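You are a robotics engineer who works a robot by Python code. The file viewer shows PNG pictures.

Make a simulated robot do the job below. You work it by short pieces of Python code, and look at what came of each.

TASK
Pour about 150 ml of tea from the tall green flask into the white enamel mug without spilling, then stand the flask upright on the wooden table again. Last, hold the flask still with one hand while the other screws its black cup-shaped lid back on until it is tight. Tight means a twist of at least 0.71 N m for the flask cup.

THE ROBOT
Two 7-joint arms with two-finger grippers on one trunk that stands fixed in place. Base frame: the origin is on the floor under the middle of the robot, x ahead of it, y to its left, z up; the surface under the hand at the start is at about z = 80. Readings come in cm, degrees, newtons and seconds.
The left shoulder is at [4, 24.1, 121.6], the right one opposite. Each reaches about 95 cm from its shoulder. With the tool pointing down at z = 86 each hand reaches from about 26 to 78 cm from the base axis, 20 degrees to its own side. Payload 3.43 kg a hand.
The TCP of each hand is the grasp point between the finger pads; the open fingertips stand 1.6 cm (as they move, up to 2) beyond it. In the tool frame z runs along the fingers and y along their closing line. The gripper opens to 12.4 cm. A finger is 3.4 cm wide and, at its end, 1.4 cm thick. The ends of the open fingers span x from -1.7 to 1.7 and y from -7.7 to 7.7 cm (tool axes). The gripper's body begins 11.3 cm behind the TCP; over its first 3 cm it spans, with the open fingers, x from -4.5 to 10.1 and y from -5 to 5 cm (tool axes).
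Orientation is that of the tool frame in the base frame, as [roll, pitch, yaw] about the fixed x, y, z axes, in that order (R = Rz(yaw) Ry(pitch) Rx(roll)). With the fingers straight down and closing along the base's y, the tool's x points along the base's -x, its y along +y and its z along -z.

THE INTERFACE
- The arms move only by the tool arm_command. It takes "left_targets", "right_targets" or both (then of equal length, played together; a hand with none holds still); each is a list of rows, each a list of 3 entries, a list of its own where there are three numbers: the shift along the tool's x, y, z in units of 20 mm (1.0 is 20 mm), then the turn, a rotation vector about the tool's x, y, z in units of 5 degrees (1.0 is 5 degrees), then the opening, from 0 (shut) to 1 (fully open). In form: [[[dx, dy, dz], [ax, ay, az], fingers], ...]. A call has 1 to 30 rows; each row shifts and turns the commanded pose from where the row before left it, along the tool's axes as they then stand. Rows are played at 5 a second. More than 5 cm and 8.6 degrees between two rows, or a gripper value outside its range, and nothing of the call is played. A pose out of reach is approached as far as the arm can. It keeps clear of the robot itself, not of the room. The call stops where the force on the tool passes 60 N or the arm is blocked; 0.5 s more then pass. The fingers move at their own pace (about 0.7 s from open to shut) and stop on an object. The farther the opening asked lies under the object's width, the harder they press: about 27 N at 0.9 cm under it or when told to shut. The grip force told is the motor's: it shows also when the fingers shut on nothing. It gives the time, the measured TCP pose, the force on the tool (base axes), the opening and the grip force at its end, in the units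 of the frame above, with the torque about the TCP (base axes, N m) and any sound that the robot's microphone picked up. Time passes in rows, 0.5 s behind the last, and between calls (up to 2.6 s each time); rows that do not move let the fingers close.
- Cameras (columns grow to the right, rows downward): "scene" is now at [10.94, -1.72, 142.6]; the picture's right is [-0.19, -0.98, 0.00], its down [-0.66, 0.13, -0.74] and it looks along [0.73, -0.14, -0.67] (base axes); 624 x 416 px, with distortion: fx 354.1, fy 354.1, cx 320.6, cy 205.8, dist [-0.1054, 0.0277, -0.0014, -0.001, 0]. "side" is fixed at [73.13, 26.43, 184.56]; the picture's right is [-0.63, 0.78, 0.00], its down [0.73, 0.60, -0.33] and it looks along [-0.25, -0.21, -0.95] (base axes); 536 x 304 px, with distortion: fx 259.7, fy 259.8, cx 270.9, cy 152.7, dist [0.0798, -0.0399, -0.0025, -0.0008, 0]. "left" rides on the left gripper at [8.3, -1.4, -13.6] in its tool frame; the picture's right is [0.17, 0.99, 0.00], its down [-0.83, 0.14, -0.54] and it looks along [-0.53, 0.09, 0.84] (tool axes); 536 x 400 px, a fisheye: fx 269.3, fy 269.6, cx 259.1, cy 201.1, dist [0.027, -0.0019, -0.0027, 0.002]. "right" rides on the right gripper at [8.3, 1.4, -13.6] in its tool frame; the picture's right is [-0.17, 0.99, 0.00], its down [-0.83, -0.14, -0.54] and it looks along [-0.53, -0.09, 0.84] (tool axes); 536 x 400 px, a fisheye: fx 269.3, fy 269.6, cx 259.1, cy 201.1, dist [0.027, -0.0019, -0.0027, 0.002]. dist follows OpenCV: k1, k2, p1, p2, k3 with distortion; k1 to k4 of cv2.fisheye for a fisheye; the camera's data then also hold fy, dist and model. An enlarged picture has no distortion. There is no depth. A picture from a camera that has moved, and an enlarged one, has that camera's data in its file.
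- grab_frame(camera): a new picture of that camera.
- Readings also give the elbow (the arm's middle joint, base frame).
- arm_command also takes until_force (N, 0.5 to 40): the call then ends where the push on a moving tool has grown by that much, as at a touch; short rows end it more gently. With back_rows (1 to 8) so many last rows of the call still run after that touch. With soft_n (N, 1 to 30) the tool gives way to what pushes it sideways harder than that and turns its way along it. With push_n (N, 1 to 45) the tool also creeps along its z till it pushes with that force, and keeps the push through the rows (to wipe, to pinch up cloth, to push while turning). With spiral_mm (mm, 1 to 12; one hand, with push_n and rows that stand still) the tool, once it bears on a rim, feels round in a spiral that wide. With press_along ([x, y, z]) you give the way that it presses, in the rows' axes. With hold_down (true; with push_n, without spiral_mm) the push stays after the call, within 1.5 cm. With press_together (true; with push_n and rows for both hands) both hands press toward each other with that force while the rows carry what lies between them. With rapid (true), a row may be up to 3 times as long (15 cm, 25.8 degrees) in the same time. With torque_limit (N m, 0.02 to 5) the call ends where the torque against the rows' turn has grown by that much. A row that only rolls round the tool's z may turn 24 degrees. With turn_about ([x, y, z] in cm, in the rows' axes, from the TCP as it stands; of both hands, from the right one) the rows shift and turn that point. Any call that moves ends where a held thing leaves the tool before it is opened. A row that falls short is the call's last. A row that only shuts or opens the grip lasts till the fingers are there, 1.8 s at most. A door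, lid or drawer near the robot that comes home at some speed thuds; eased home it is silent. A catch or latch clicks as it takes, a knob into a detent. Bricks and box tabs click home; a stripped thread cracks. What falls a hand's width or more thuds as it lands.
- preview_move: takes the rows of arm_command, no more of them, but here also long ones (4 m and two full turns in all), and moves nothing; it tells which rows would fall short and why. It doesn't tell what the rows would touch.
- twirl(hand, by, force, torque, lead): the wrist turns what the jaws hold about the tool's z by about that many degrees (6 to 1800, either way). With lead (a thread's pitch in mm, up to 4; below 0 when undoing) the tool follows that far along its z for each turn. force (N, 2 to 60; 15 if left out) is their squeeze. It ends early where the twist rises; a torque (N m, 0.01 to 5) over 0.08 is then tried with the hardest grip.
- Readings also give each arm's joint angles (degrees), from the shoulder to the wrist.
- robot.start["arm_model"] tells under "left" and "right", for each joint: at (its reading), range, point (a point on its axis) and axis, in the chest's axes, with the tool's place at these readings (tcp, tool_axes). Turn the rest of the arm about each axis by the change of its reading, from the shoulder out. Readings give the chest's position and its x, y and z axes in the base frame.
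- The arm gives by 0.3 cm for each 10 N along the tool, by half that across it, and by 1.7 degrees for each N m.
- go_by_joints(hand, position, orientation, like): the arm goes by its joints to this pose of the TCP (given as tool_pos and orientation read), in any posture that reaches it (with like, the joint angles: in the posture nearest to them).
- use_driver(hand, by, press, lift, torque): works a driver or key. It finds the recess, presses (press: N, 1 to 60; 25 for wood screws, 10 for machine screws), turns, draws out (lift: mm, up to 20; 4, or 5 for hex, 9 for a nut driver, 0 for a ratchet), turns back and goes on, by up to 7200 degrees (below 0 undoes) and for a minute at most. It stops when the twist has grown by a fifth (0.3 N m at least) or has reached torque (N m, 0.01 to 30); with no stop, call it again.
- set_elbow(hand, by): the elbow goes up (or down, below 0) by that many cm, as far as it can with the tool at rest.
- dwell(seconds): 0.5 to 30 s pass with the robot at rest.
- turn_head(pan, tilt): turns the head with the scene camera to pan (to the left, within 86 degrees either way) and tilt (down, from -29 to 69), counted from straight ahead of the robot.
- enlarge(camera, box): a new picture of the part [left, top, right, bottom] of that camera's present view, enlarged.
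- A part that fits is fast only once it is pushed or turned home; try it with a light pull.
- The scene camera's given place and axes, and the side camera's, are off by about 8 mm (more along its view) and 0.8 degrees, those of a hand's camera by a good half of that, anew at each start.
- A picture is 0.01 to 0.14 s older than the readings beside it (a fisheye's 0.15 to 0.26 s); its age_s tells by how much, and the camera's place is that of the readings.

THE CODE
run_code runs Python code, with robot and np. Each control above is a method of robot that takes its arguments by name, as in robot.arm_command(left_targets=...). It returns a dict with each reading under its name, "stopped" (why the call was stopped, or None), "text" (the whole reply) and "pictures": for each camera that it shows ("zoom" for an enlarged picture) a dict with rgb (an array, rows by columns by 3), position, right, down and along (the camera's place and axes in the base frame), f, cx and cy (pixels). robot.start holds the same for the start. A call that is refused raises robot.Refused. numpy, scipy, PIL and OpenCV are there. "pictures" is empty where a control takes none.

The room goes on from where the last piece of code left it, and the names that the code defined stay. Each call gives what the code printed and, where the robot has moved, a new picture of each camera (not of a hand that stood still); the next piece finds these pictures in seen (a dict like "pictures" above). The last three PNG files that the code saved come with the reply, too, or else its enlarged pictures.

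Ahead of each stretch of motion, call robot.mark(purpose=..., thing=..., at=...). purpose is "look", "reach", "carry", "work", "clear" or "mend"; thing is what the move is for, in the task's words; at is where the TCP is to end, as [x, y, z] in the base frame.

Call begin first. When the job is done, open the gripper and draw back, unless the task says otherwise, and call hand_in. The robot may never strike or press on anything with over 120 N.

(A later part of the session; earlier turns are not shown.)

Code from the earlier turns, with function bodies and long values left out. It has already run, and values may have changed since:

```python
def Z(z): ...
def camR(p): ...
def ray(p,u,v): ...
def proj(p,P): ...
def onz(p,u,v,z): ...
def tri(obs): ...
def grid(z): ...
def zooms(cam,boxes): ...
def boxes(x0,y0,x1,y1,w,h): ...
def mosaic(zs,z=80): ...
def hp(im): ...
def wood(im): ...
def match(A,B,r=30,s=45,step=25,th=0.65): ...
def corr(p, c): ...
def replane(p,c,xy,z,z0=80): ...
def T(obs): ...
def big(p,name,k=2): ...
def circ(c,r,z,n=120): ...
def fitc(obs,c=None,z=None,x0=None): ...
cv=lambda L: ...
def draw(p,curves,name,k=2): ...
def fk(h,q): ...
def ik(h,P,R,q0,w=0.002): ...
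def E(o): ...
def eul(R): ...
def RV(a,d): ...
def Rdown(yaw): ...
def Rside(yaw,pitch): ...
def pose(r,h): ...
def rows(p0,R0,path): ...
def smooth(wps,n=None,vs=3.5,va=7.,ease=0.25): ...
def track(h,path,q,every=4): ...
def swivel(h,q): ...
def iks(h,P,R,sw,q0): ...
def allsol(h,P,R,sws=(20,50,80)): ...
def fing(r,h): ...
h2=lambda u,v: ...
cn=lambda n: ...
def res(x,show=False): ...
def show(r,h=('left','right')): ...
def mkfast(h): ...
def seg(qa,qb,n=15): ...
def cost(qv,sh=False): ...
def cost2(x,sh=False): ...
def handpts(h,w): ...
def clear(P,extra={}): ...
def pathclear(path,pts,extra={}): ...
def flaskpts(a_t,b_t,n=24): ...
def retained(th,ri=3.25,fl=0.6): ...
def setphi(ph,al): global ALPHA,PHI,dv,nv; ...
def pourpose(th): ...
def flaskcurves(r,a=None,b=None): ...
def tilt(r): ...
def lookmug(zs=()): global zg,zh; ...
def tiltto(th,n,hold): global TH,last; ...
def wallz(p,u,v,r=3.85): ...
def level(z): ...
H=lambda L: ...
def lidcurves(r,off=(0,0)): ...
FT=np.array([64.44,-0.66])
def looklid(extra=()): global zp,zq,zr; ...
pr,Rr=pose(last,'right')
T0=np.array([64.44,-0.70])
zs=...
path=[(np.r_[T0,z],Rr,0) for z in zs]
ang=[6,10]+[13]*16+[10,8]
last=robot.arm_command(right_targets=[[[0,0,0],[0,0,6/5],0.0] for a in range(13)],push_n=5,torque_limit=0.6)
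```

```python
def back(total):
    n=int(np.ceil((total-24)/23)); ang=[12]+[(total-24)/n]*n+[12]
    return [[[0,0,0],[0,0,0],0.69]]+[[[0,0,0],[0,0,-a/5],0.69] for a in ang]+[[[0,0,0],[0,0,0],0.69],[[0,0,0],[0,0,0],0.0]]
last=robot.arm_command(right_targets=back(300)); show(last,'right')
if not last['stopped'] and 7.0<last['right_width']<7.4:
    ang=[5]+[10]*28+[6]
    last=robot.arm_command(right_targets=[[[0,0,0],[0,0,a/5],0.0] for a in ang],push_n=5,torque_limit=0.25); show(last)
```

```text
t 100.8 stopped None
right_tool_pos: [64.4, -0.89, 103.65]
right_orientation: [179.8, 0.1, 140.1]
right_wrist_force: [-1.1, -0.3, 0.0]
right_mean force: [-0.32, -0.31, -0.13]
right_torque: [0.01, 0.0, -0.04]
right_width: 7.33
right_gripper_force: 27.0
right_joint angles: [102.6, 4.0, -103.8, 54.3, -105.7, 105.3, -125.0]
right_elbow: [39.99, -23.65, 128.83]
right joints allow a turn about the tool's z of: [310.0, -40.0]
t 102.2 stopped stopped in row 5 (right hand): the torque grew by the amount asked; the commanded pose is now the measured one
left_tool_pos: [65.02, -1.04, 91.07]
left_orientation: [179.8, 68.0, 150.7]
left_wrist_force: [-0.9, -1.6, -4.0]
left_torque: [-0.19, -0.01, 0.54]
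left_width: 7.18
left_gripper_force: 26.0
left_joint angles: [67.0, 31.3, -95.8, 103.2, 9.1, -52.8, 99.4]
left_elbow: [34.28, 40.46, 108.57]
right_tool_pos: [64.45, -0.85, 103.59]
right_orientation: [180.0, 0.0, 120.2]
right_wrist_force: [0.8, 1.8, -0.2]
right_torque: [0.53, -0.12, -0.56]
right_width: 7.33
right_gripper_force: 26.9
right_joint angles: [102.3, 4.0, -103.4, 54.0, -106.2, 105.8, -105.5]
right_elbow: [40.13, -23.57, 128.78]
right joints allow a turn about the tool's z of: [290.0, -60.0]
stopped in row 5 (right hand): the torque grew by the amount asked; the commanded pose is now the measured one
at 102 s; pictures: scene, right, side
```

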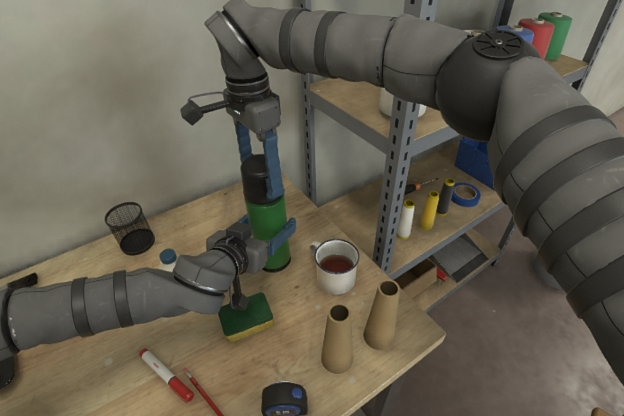

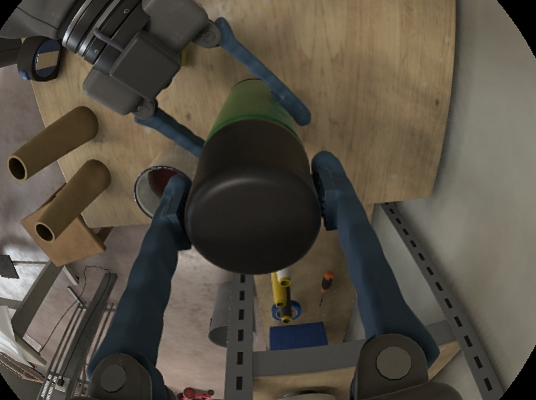

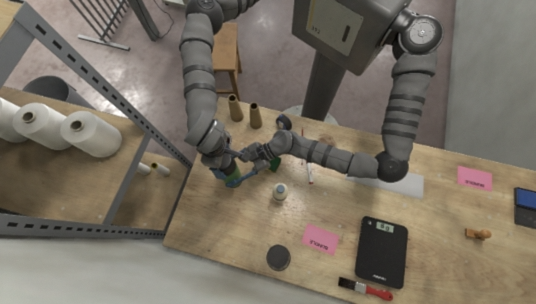

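```python
step=4.0; tq0=last['right_torque'][2]; tot=0
for it in range(12):
    last=robot.arm_command(right_targets=[[[0,0,0],[0,0,step/10],0.0]]*2); tot+=step
    tq=last['right_torque'][2]
    print(round(tot,1),last['right_orientation'],last['right_tool_pos'],last['right_torque'],last['right_wrist_force'],'| L',last['left_orientation'],last['left_torque'],last['left_width'],last['stopped'],[l for l in last['text'].split('\n') if 'sound' in l or 'heard' in l])
    if tq>=0.85 or last['stopped']: break
    k=max((tq-tq0)/step,0.02); step=float(np.clip((0.93-tq)/k,1.0,3.0 if tq<0.5 else 2.0)); tq0=tq
show(last); looklid()
```

```text
4.0 [180.0, 0.2, 118.6] [64.45, -0.74, 103.62] [-0.06, -0.04, 0.47] [-0.5, -0.3, 0.4] | L [179.5, 68.2, 148.6] [-0.17, -0.12, -0.43] 7.18 None []
5.8 [-179.9, 0.1, 117.4] [64.5, -0.76, 103.63] [0.01, 0.05, 0.77] [-1.2, -0.7, 0.7] | L [179.6, 68.1, 148.2] [-0.15, -0.03, -0.78] 7.18 None []
6.8 [-180.0, 0.1, 116.2] [64.5, -0.76, 103.63] [-0.01, 0.01, 0.85] [-1.2, -0.6, -0.4] | L [179.6, 68.1, 148.1] [-0.14, -0.01, -0.85] 7.18 None []
t 104.4 stopped None
left_tool_pos: [65.02, -1.04, 91.07]
left_orientation: [179.6, 68.1, 148.1]
left_wrist_force: [0.5, 0.0, -3.5]
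left_torque: [-0.14, -0.01, -0.85]
left_width: 7.18
left_gripper_force: 25.0
left_joint angles: [68.0, 32.2, -96.7, 102.8, 8.1, -48.4, 97.8]
left_elbow: [34.02, 41.06, 109.21]
right_tool_pos: [64.5, -0.76, 103.63]
right_orientation: [-180.0, 0.1, 116.2]
right_wrist_force: [-1.2, -0.6, -0.4]
right_torque: [-0.01, 0.01, 0.85]
right_width: 7.33
right_gripper_force: 26.9
right_joint angles: [102.3, 4.0, -103.3, 54.2, -106.4, 105.8, -101.4]
right_elbow: [40.15, -23.72, 128.81]
right joints allow a turn about the tool's z of: [290.0, -70.0]
at 104 s; pictures: scene, right, side, a.png, b.png, c.png
```

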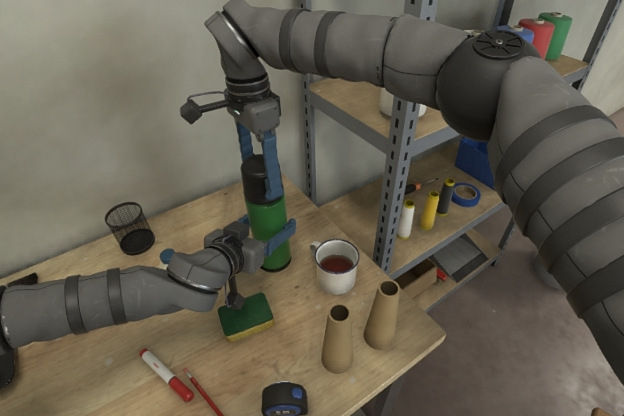

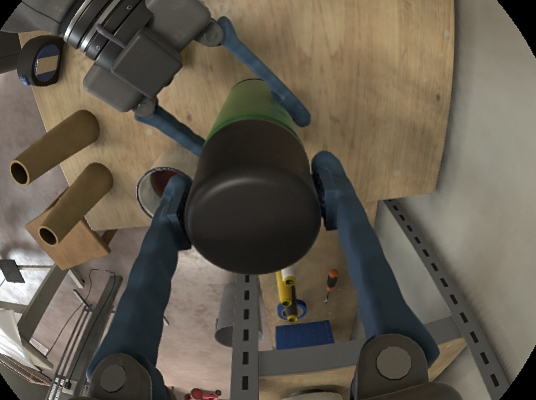

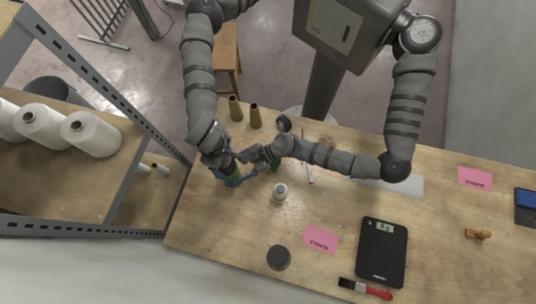

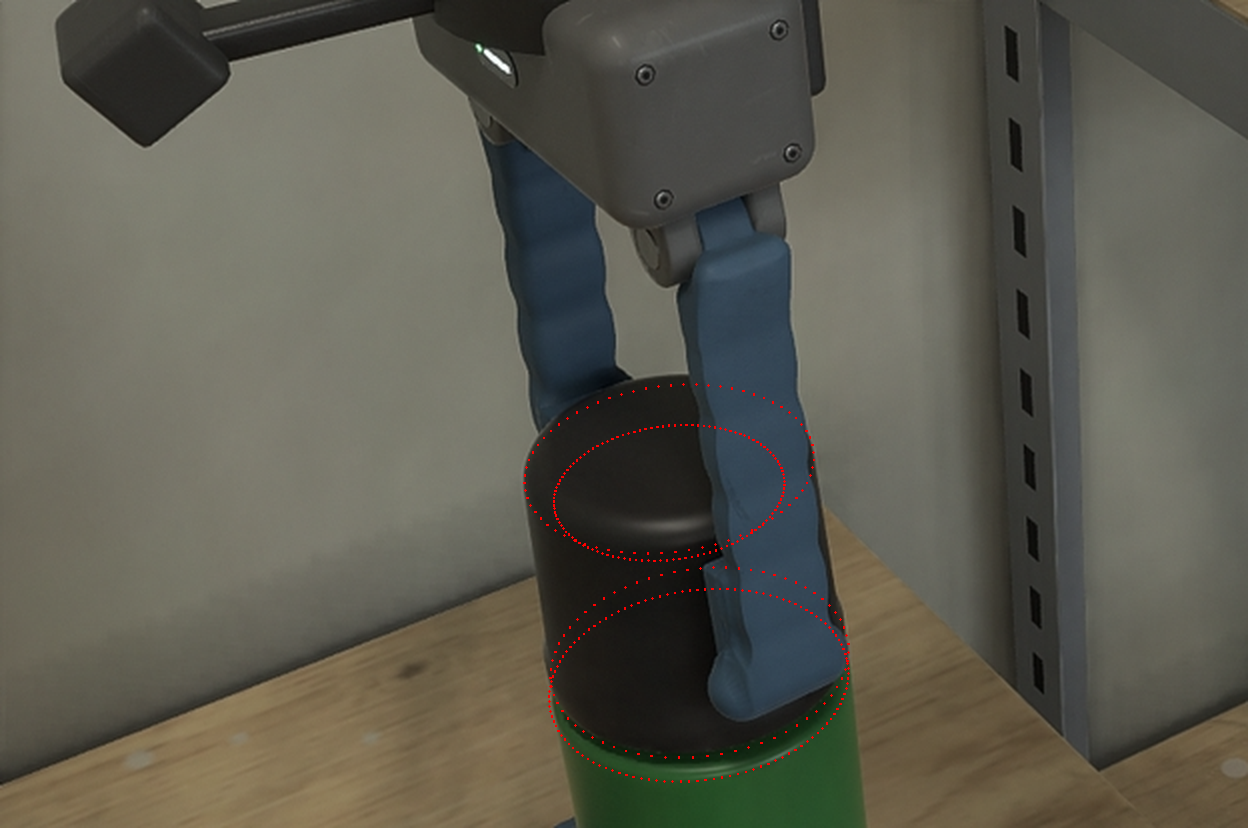

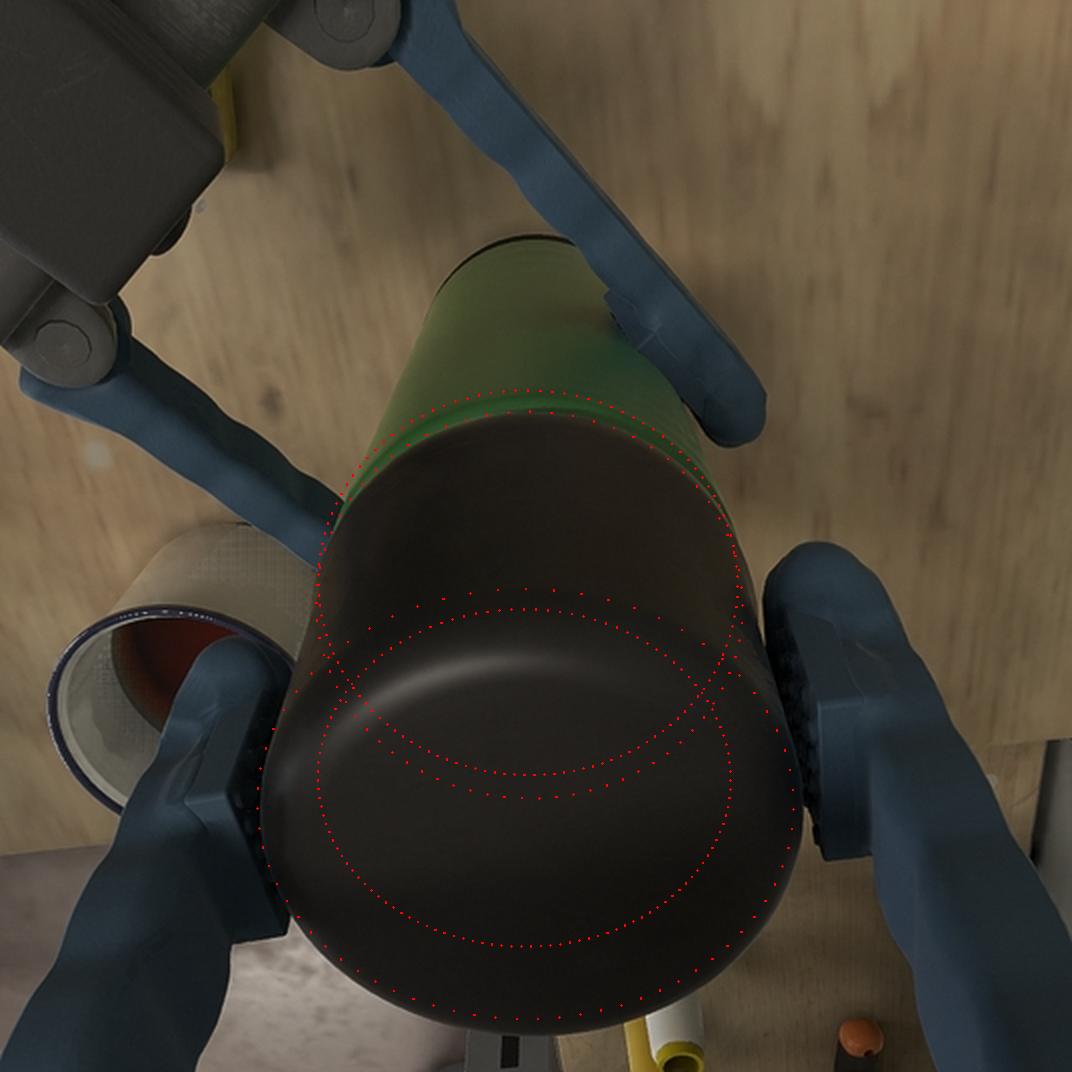

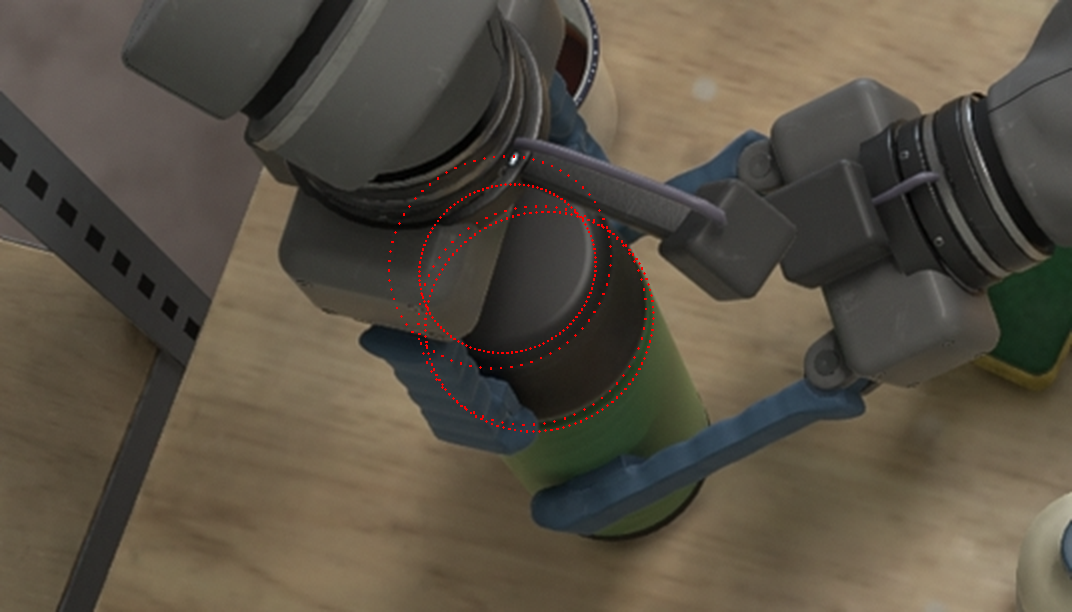

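```python
last=robot.arm_command(right_targets=[[[0,0,0],[0,0,1.6/10],0.0]]*2); print(last['text'])
```

```text
time_s: 105.3
left_tool_pos: [65.01, -1.04, 91.07]
left_orientation: [179.6, 68.2, 147.9]
left_wrist_force: [1.8, 1.3, -3.3]
left_torque: [-0.15, -0.04, -0.89]
left_width: 7.18
left_gripper_force: 24.9
left_joint angles: [68.0, 32.2, -96.7, 102.8, 8.0, -48.3, 97.8]
left_elbow: [34.02, 41.06, 109.21]
right_tool_pos: [64.48, -0.76, 103.62]
right_orientation: [179.9, 0.1, 114.8]
right_wrist_force: [-0.7, -0.6, -0.6]
right_torque: [-0.04, -0.02, 0.91]
right_width: 7.33
right_gripper_force: 27.1
right_joint angles: [102.3, 4.1, -103.2, 54.3, -106.5, 105.8, -99.8]
right_elbow: [40.15, -23.72, 128.81]
right joints allow a turn about the tool's z of: [280.0, -70.0]
chest position: [0.05, 0.16, 121.55]
chest axes: [[1.0, 0.0, -0.0001], [0.0, 1.0, 0.0], [0.0001, 0.0, 1.0]]
head pan, tilt: [-10.9, 42.4]
at 105 s; pictures: scene, side
```

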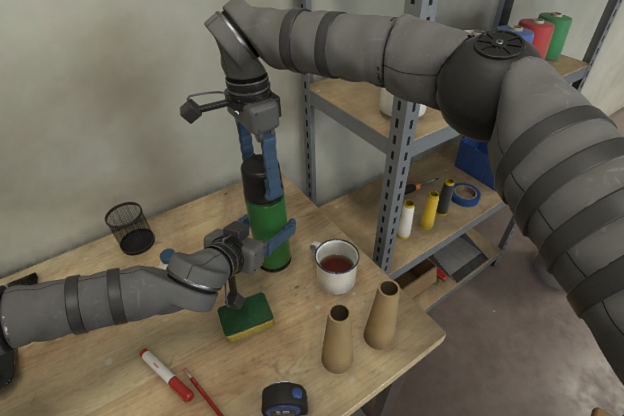

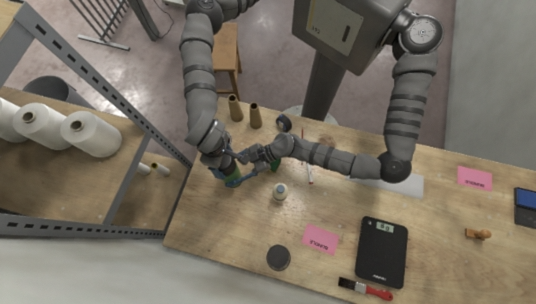

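```python
pr,Rr=pose(last,'right'); PE=np.array([55,-14,116.])
pathRr=[(pr,Rr,.85)]+smooth([(pr,Rr,.85),(pr+[-.3,-.4,7],Rr,.95),(PE,Rr,1)],vs=3)
pl_,Rl_=pose(last,'left'); PEl=pl_-13*Rl_[:,2]+[0,0,4]
pathLl=[(pl_,Rl_,.87)]+smooth([(pl_,Rl_,.87),(PEl,Rl_,.95)],vs=2.5)
print(pathclear(pathLl,handpts('left',11),{'flask':(FT,3.85,106.5)}))
a=robot.preview_move(right_targets=rows(pr,Rr,pathRr))['text']; b=robot.preview_move(left_targets=rows(pl_,Rl_,pathLl))['text']; print(a,b)
assert 'every row' in a and 'every row' in b
robot.mark(purpose='clear',thing='black cup-shaped lid',at=PE.tolist())
last=robot.arm_command(right_targets=rows(pr,Rr,pathRr)); show(last)
robot.mark(purpose='clear',thing='tall green flask',at=PEl.tolist())
last=robot.arm_command(left_targets=rows(pl_,Rl_,pathLl)); show(last)
zg=robot.enlarge(camera='scene',box=[290,215,380,300]); print('ml',level(zg))
big(Z(robot.enlarge(camera='scene',box=[200,140,400,310])),'a.png'); big(Z(robot.enlarge(camera='left',box=[170,30,350,290])),'b.png'); big(Z(robot.enlarge(camera='side',box=[170,90,330,230])),'c.png')
```

```text
{'oil': 4.5, 'oilcap': 6.0, 'cone1': 12.3, 'cone2': 16.9, 'mesh': 22.1, 'mug': 3.4, 'handle': 1.6, 'sponge': 2.4, 'tape': 11.2, 'flask': 1.3, 'table': 5.6, 'wall': 22.8}
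every row is in reach every row is in reach
t 108.7 stopped None
left_tool_pos: [65.02, -1.0, 91.08]
left_orientation: [179.0, 68.0, 148.8]
left_wrist_force: [0.2, 1.3, -2.9]
left_torque: [-0.04, 0.01, -0.02]
left_width: 7.18
left_gripper_force: 24.4
left_joint angles: [67.6, 31.7, -96.3, 103.1, 9.0, -51.1, 98.5]
left_elbow: [34.08, 40.62, 108.63]
right_tool_pos: [54.59, -13.75, 115.93]
right_orientation: [179.8, 0.1, 113.3]
right_wrist_force: [0.1, -0.4, 0.2]
right_torque: [0.05, 0.03, 0.0]
right_width: 12.14
right_gripper_force: 0.0
right_joint angles: [118.0, 29.8, -101.0, 87.6, -104.8, 115.7, -95.5]
right_elbow: [33.47, -39.53, 136.63]
right joints allow a turn about the tool's z of: [290.0, -70.0]
t 111.8 stopped None
left_tool_pos: [54.59, 4.91, 99.91]
left_orientation: [179.0, 68.0, 148.8]
left_wrist_force: [0.4, 0.9, -0.2]
left_torque: [0.0, 0.0, 0.0]
left_width: 11.65
left_gripper_force: 0.1
left_joint angles: [71.6, 47.6, -94.1, 132.0, 20.4, -66.5, 98.4]
left_elbow: [29.47, 48.79, 112.76]
right_tool_pos: [54.61, -13.77, 115.95]
right_orientation: [179.8, 0.2, 113.3]
right_wrist_force: [-0.1, 0.2, 0.1]
right_torque: [0.01, 0.0, -0.01]
right_width: 12.14
right_gripper_force: 0.1
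right_joint angles: [118.0, 29.7, -101.1, 87.4, -104.7, 115.7, -95.6]
right_elbow: [33.47, -39.53, 136.63]
left joints allow a turn about the tool's z of: [320.0, -160.0]
ml 153.1377138515556
at 112 s; pictures: scene, right, left, side, a.png, b.png, c.png
```

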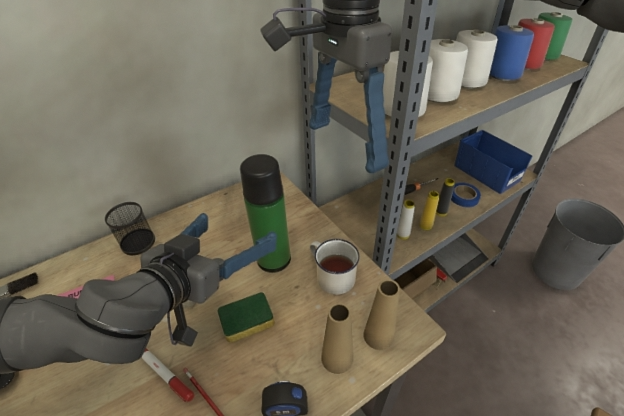

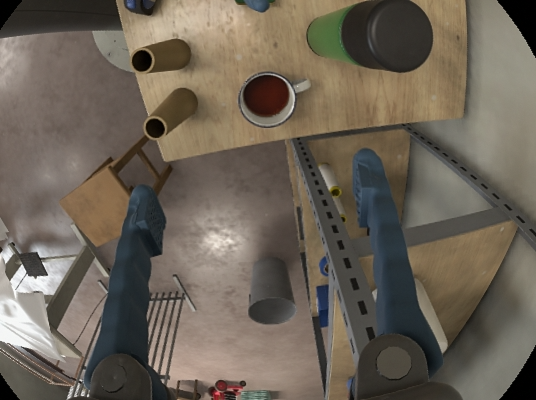

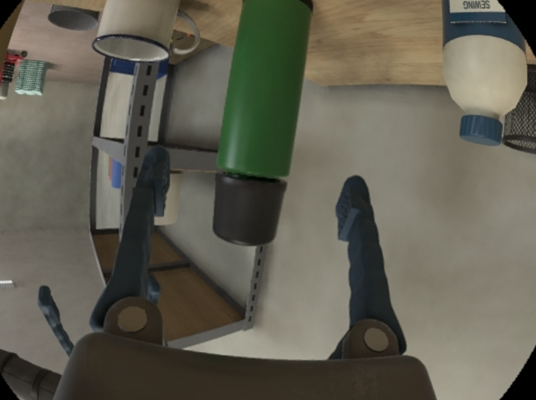

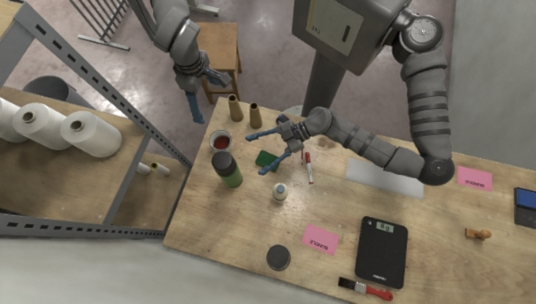

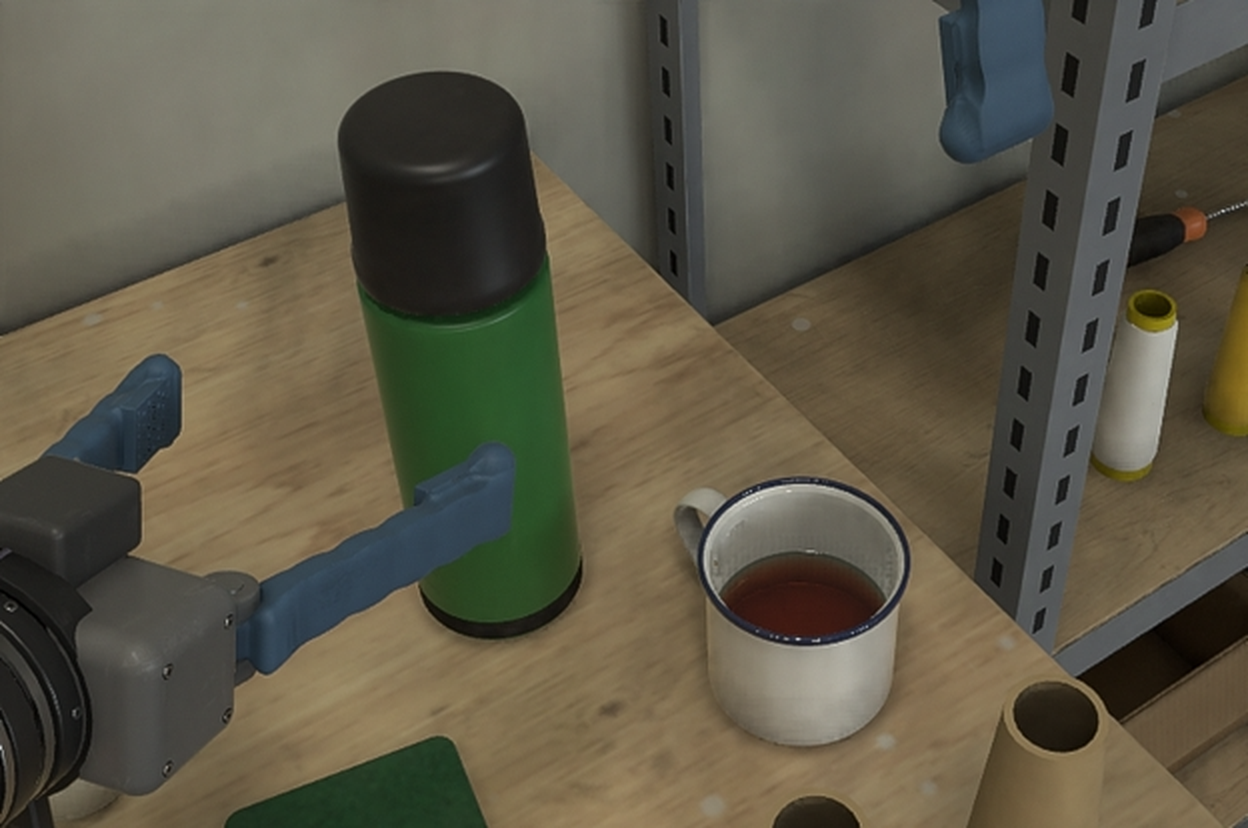

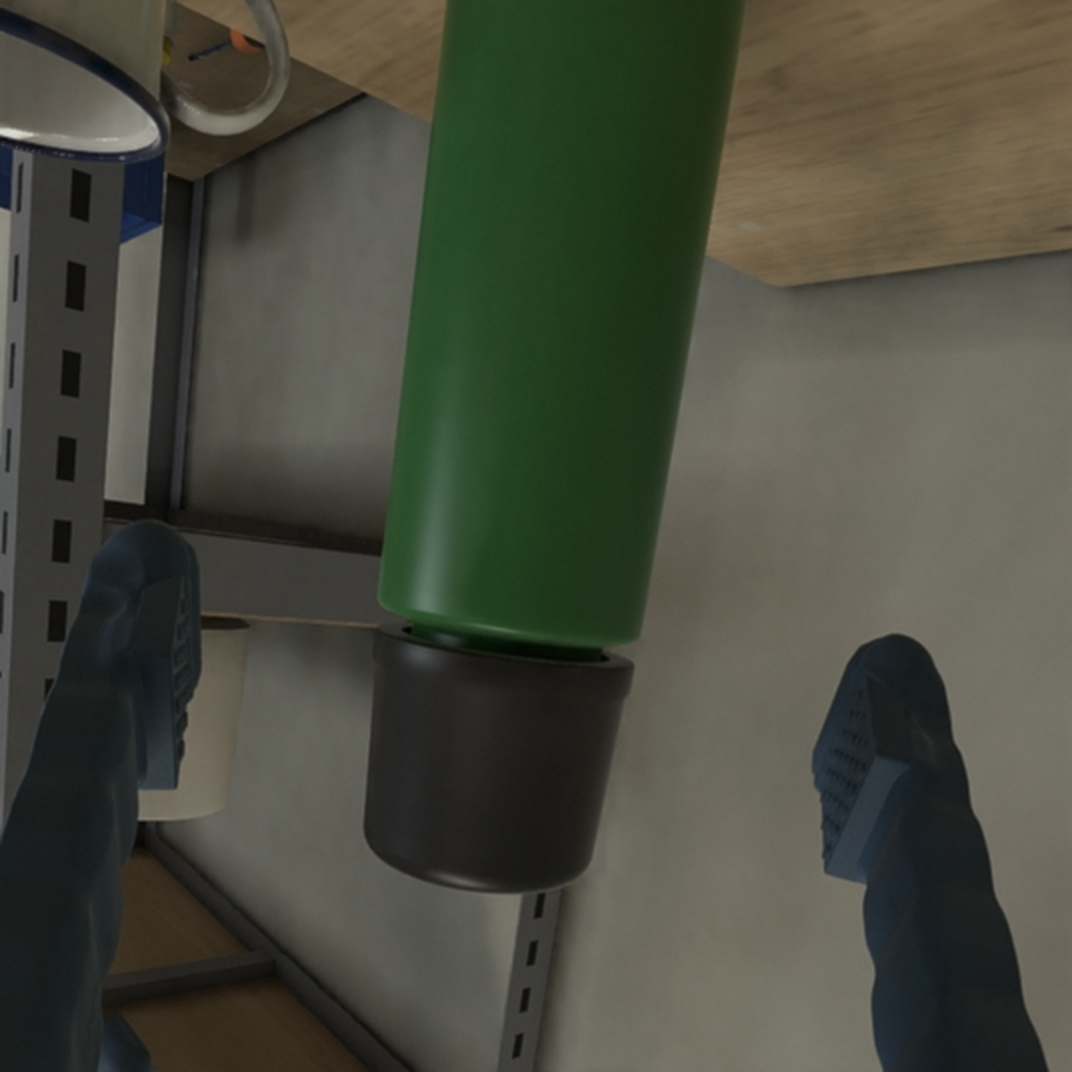

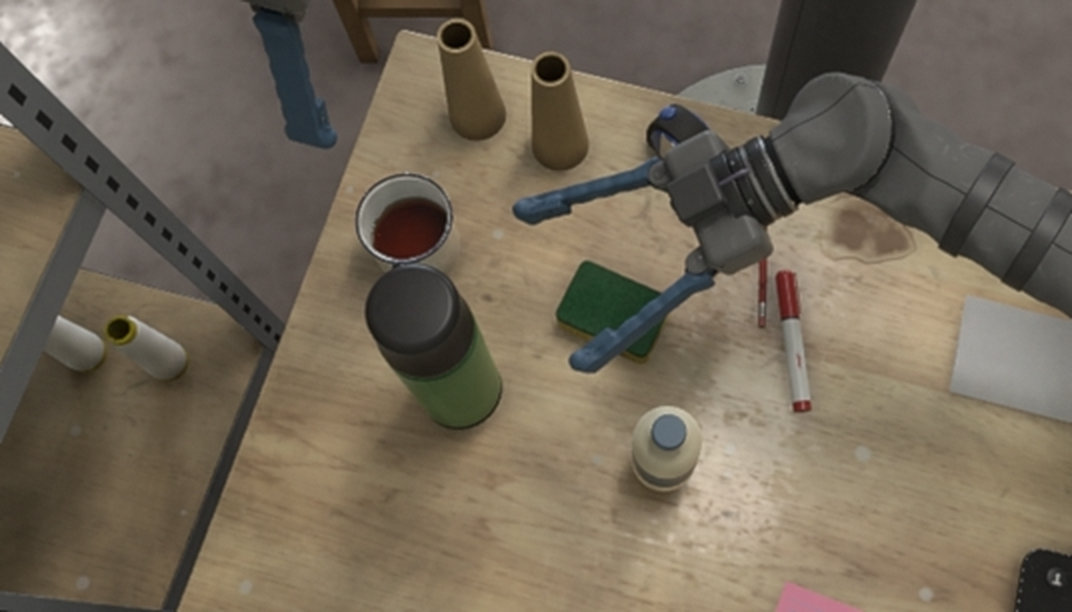

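Request:
hand_in()

```text
Handed in.
```

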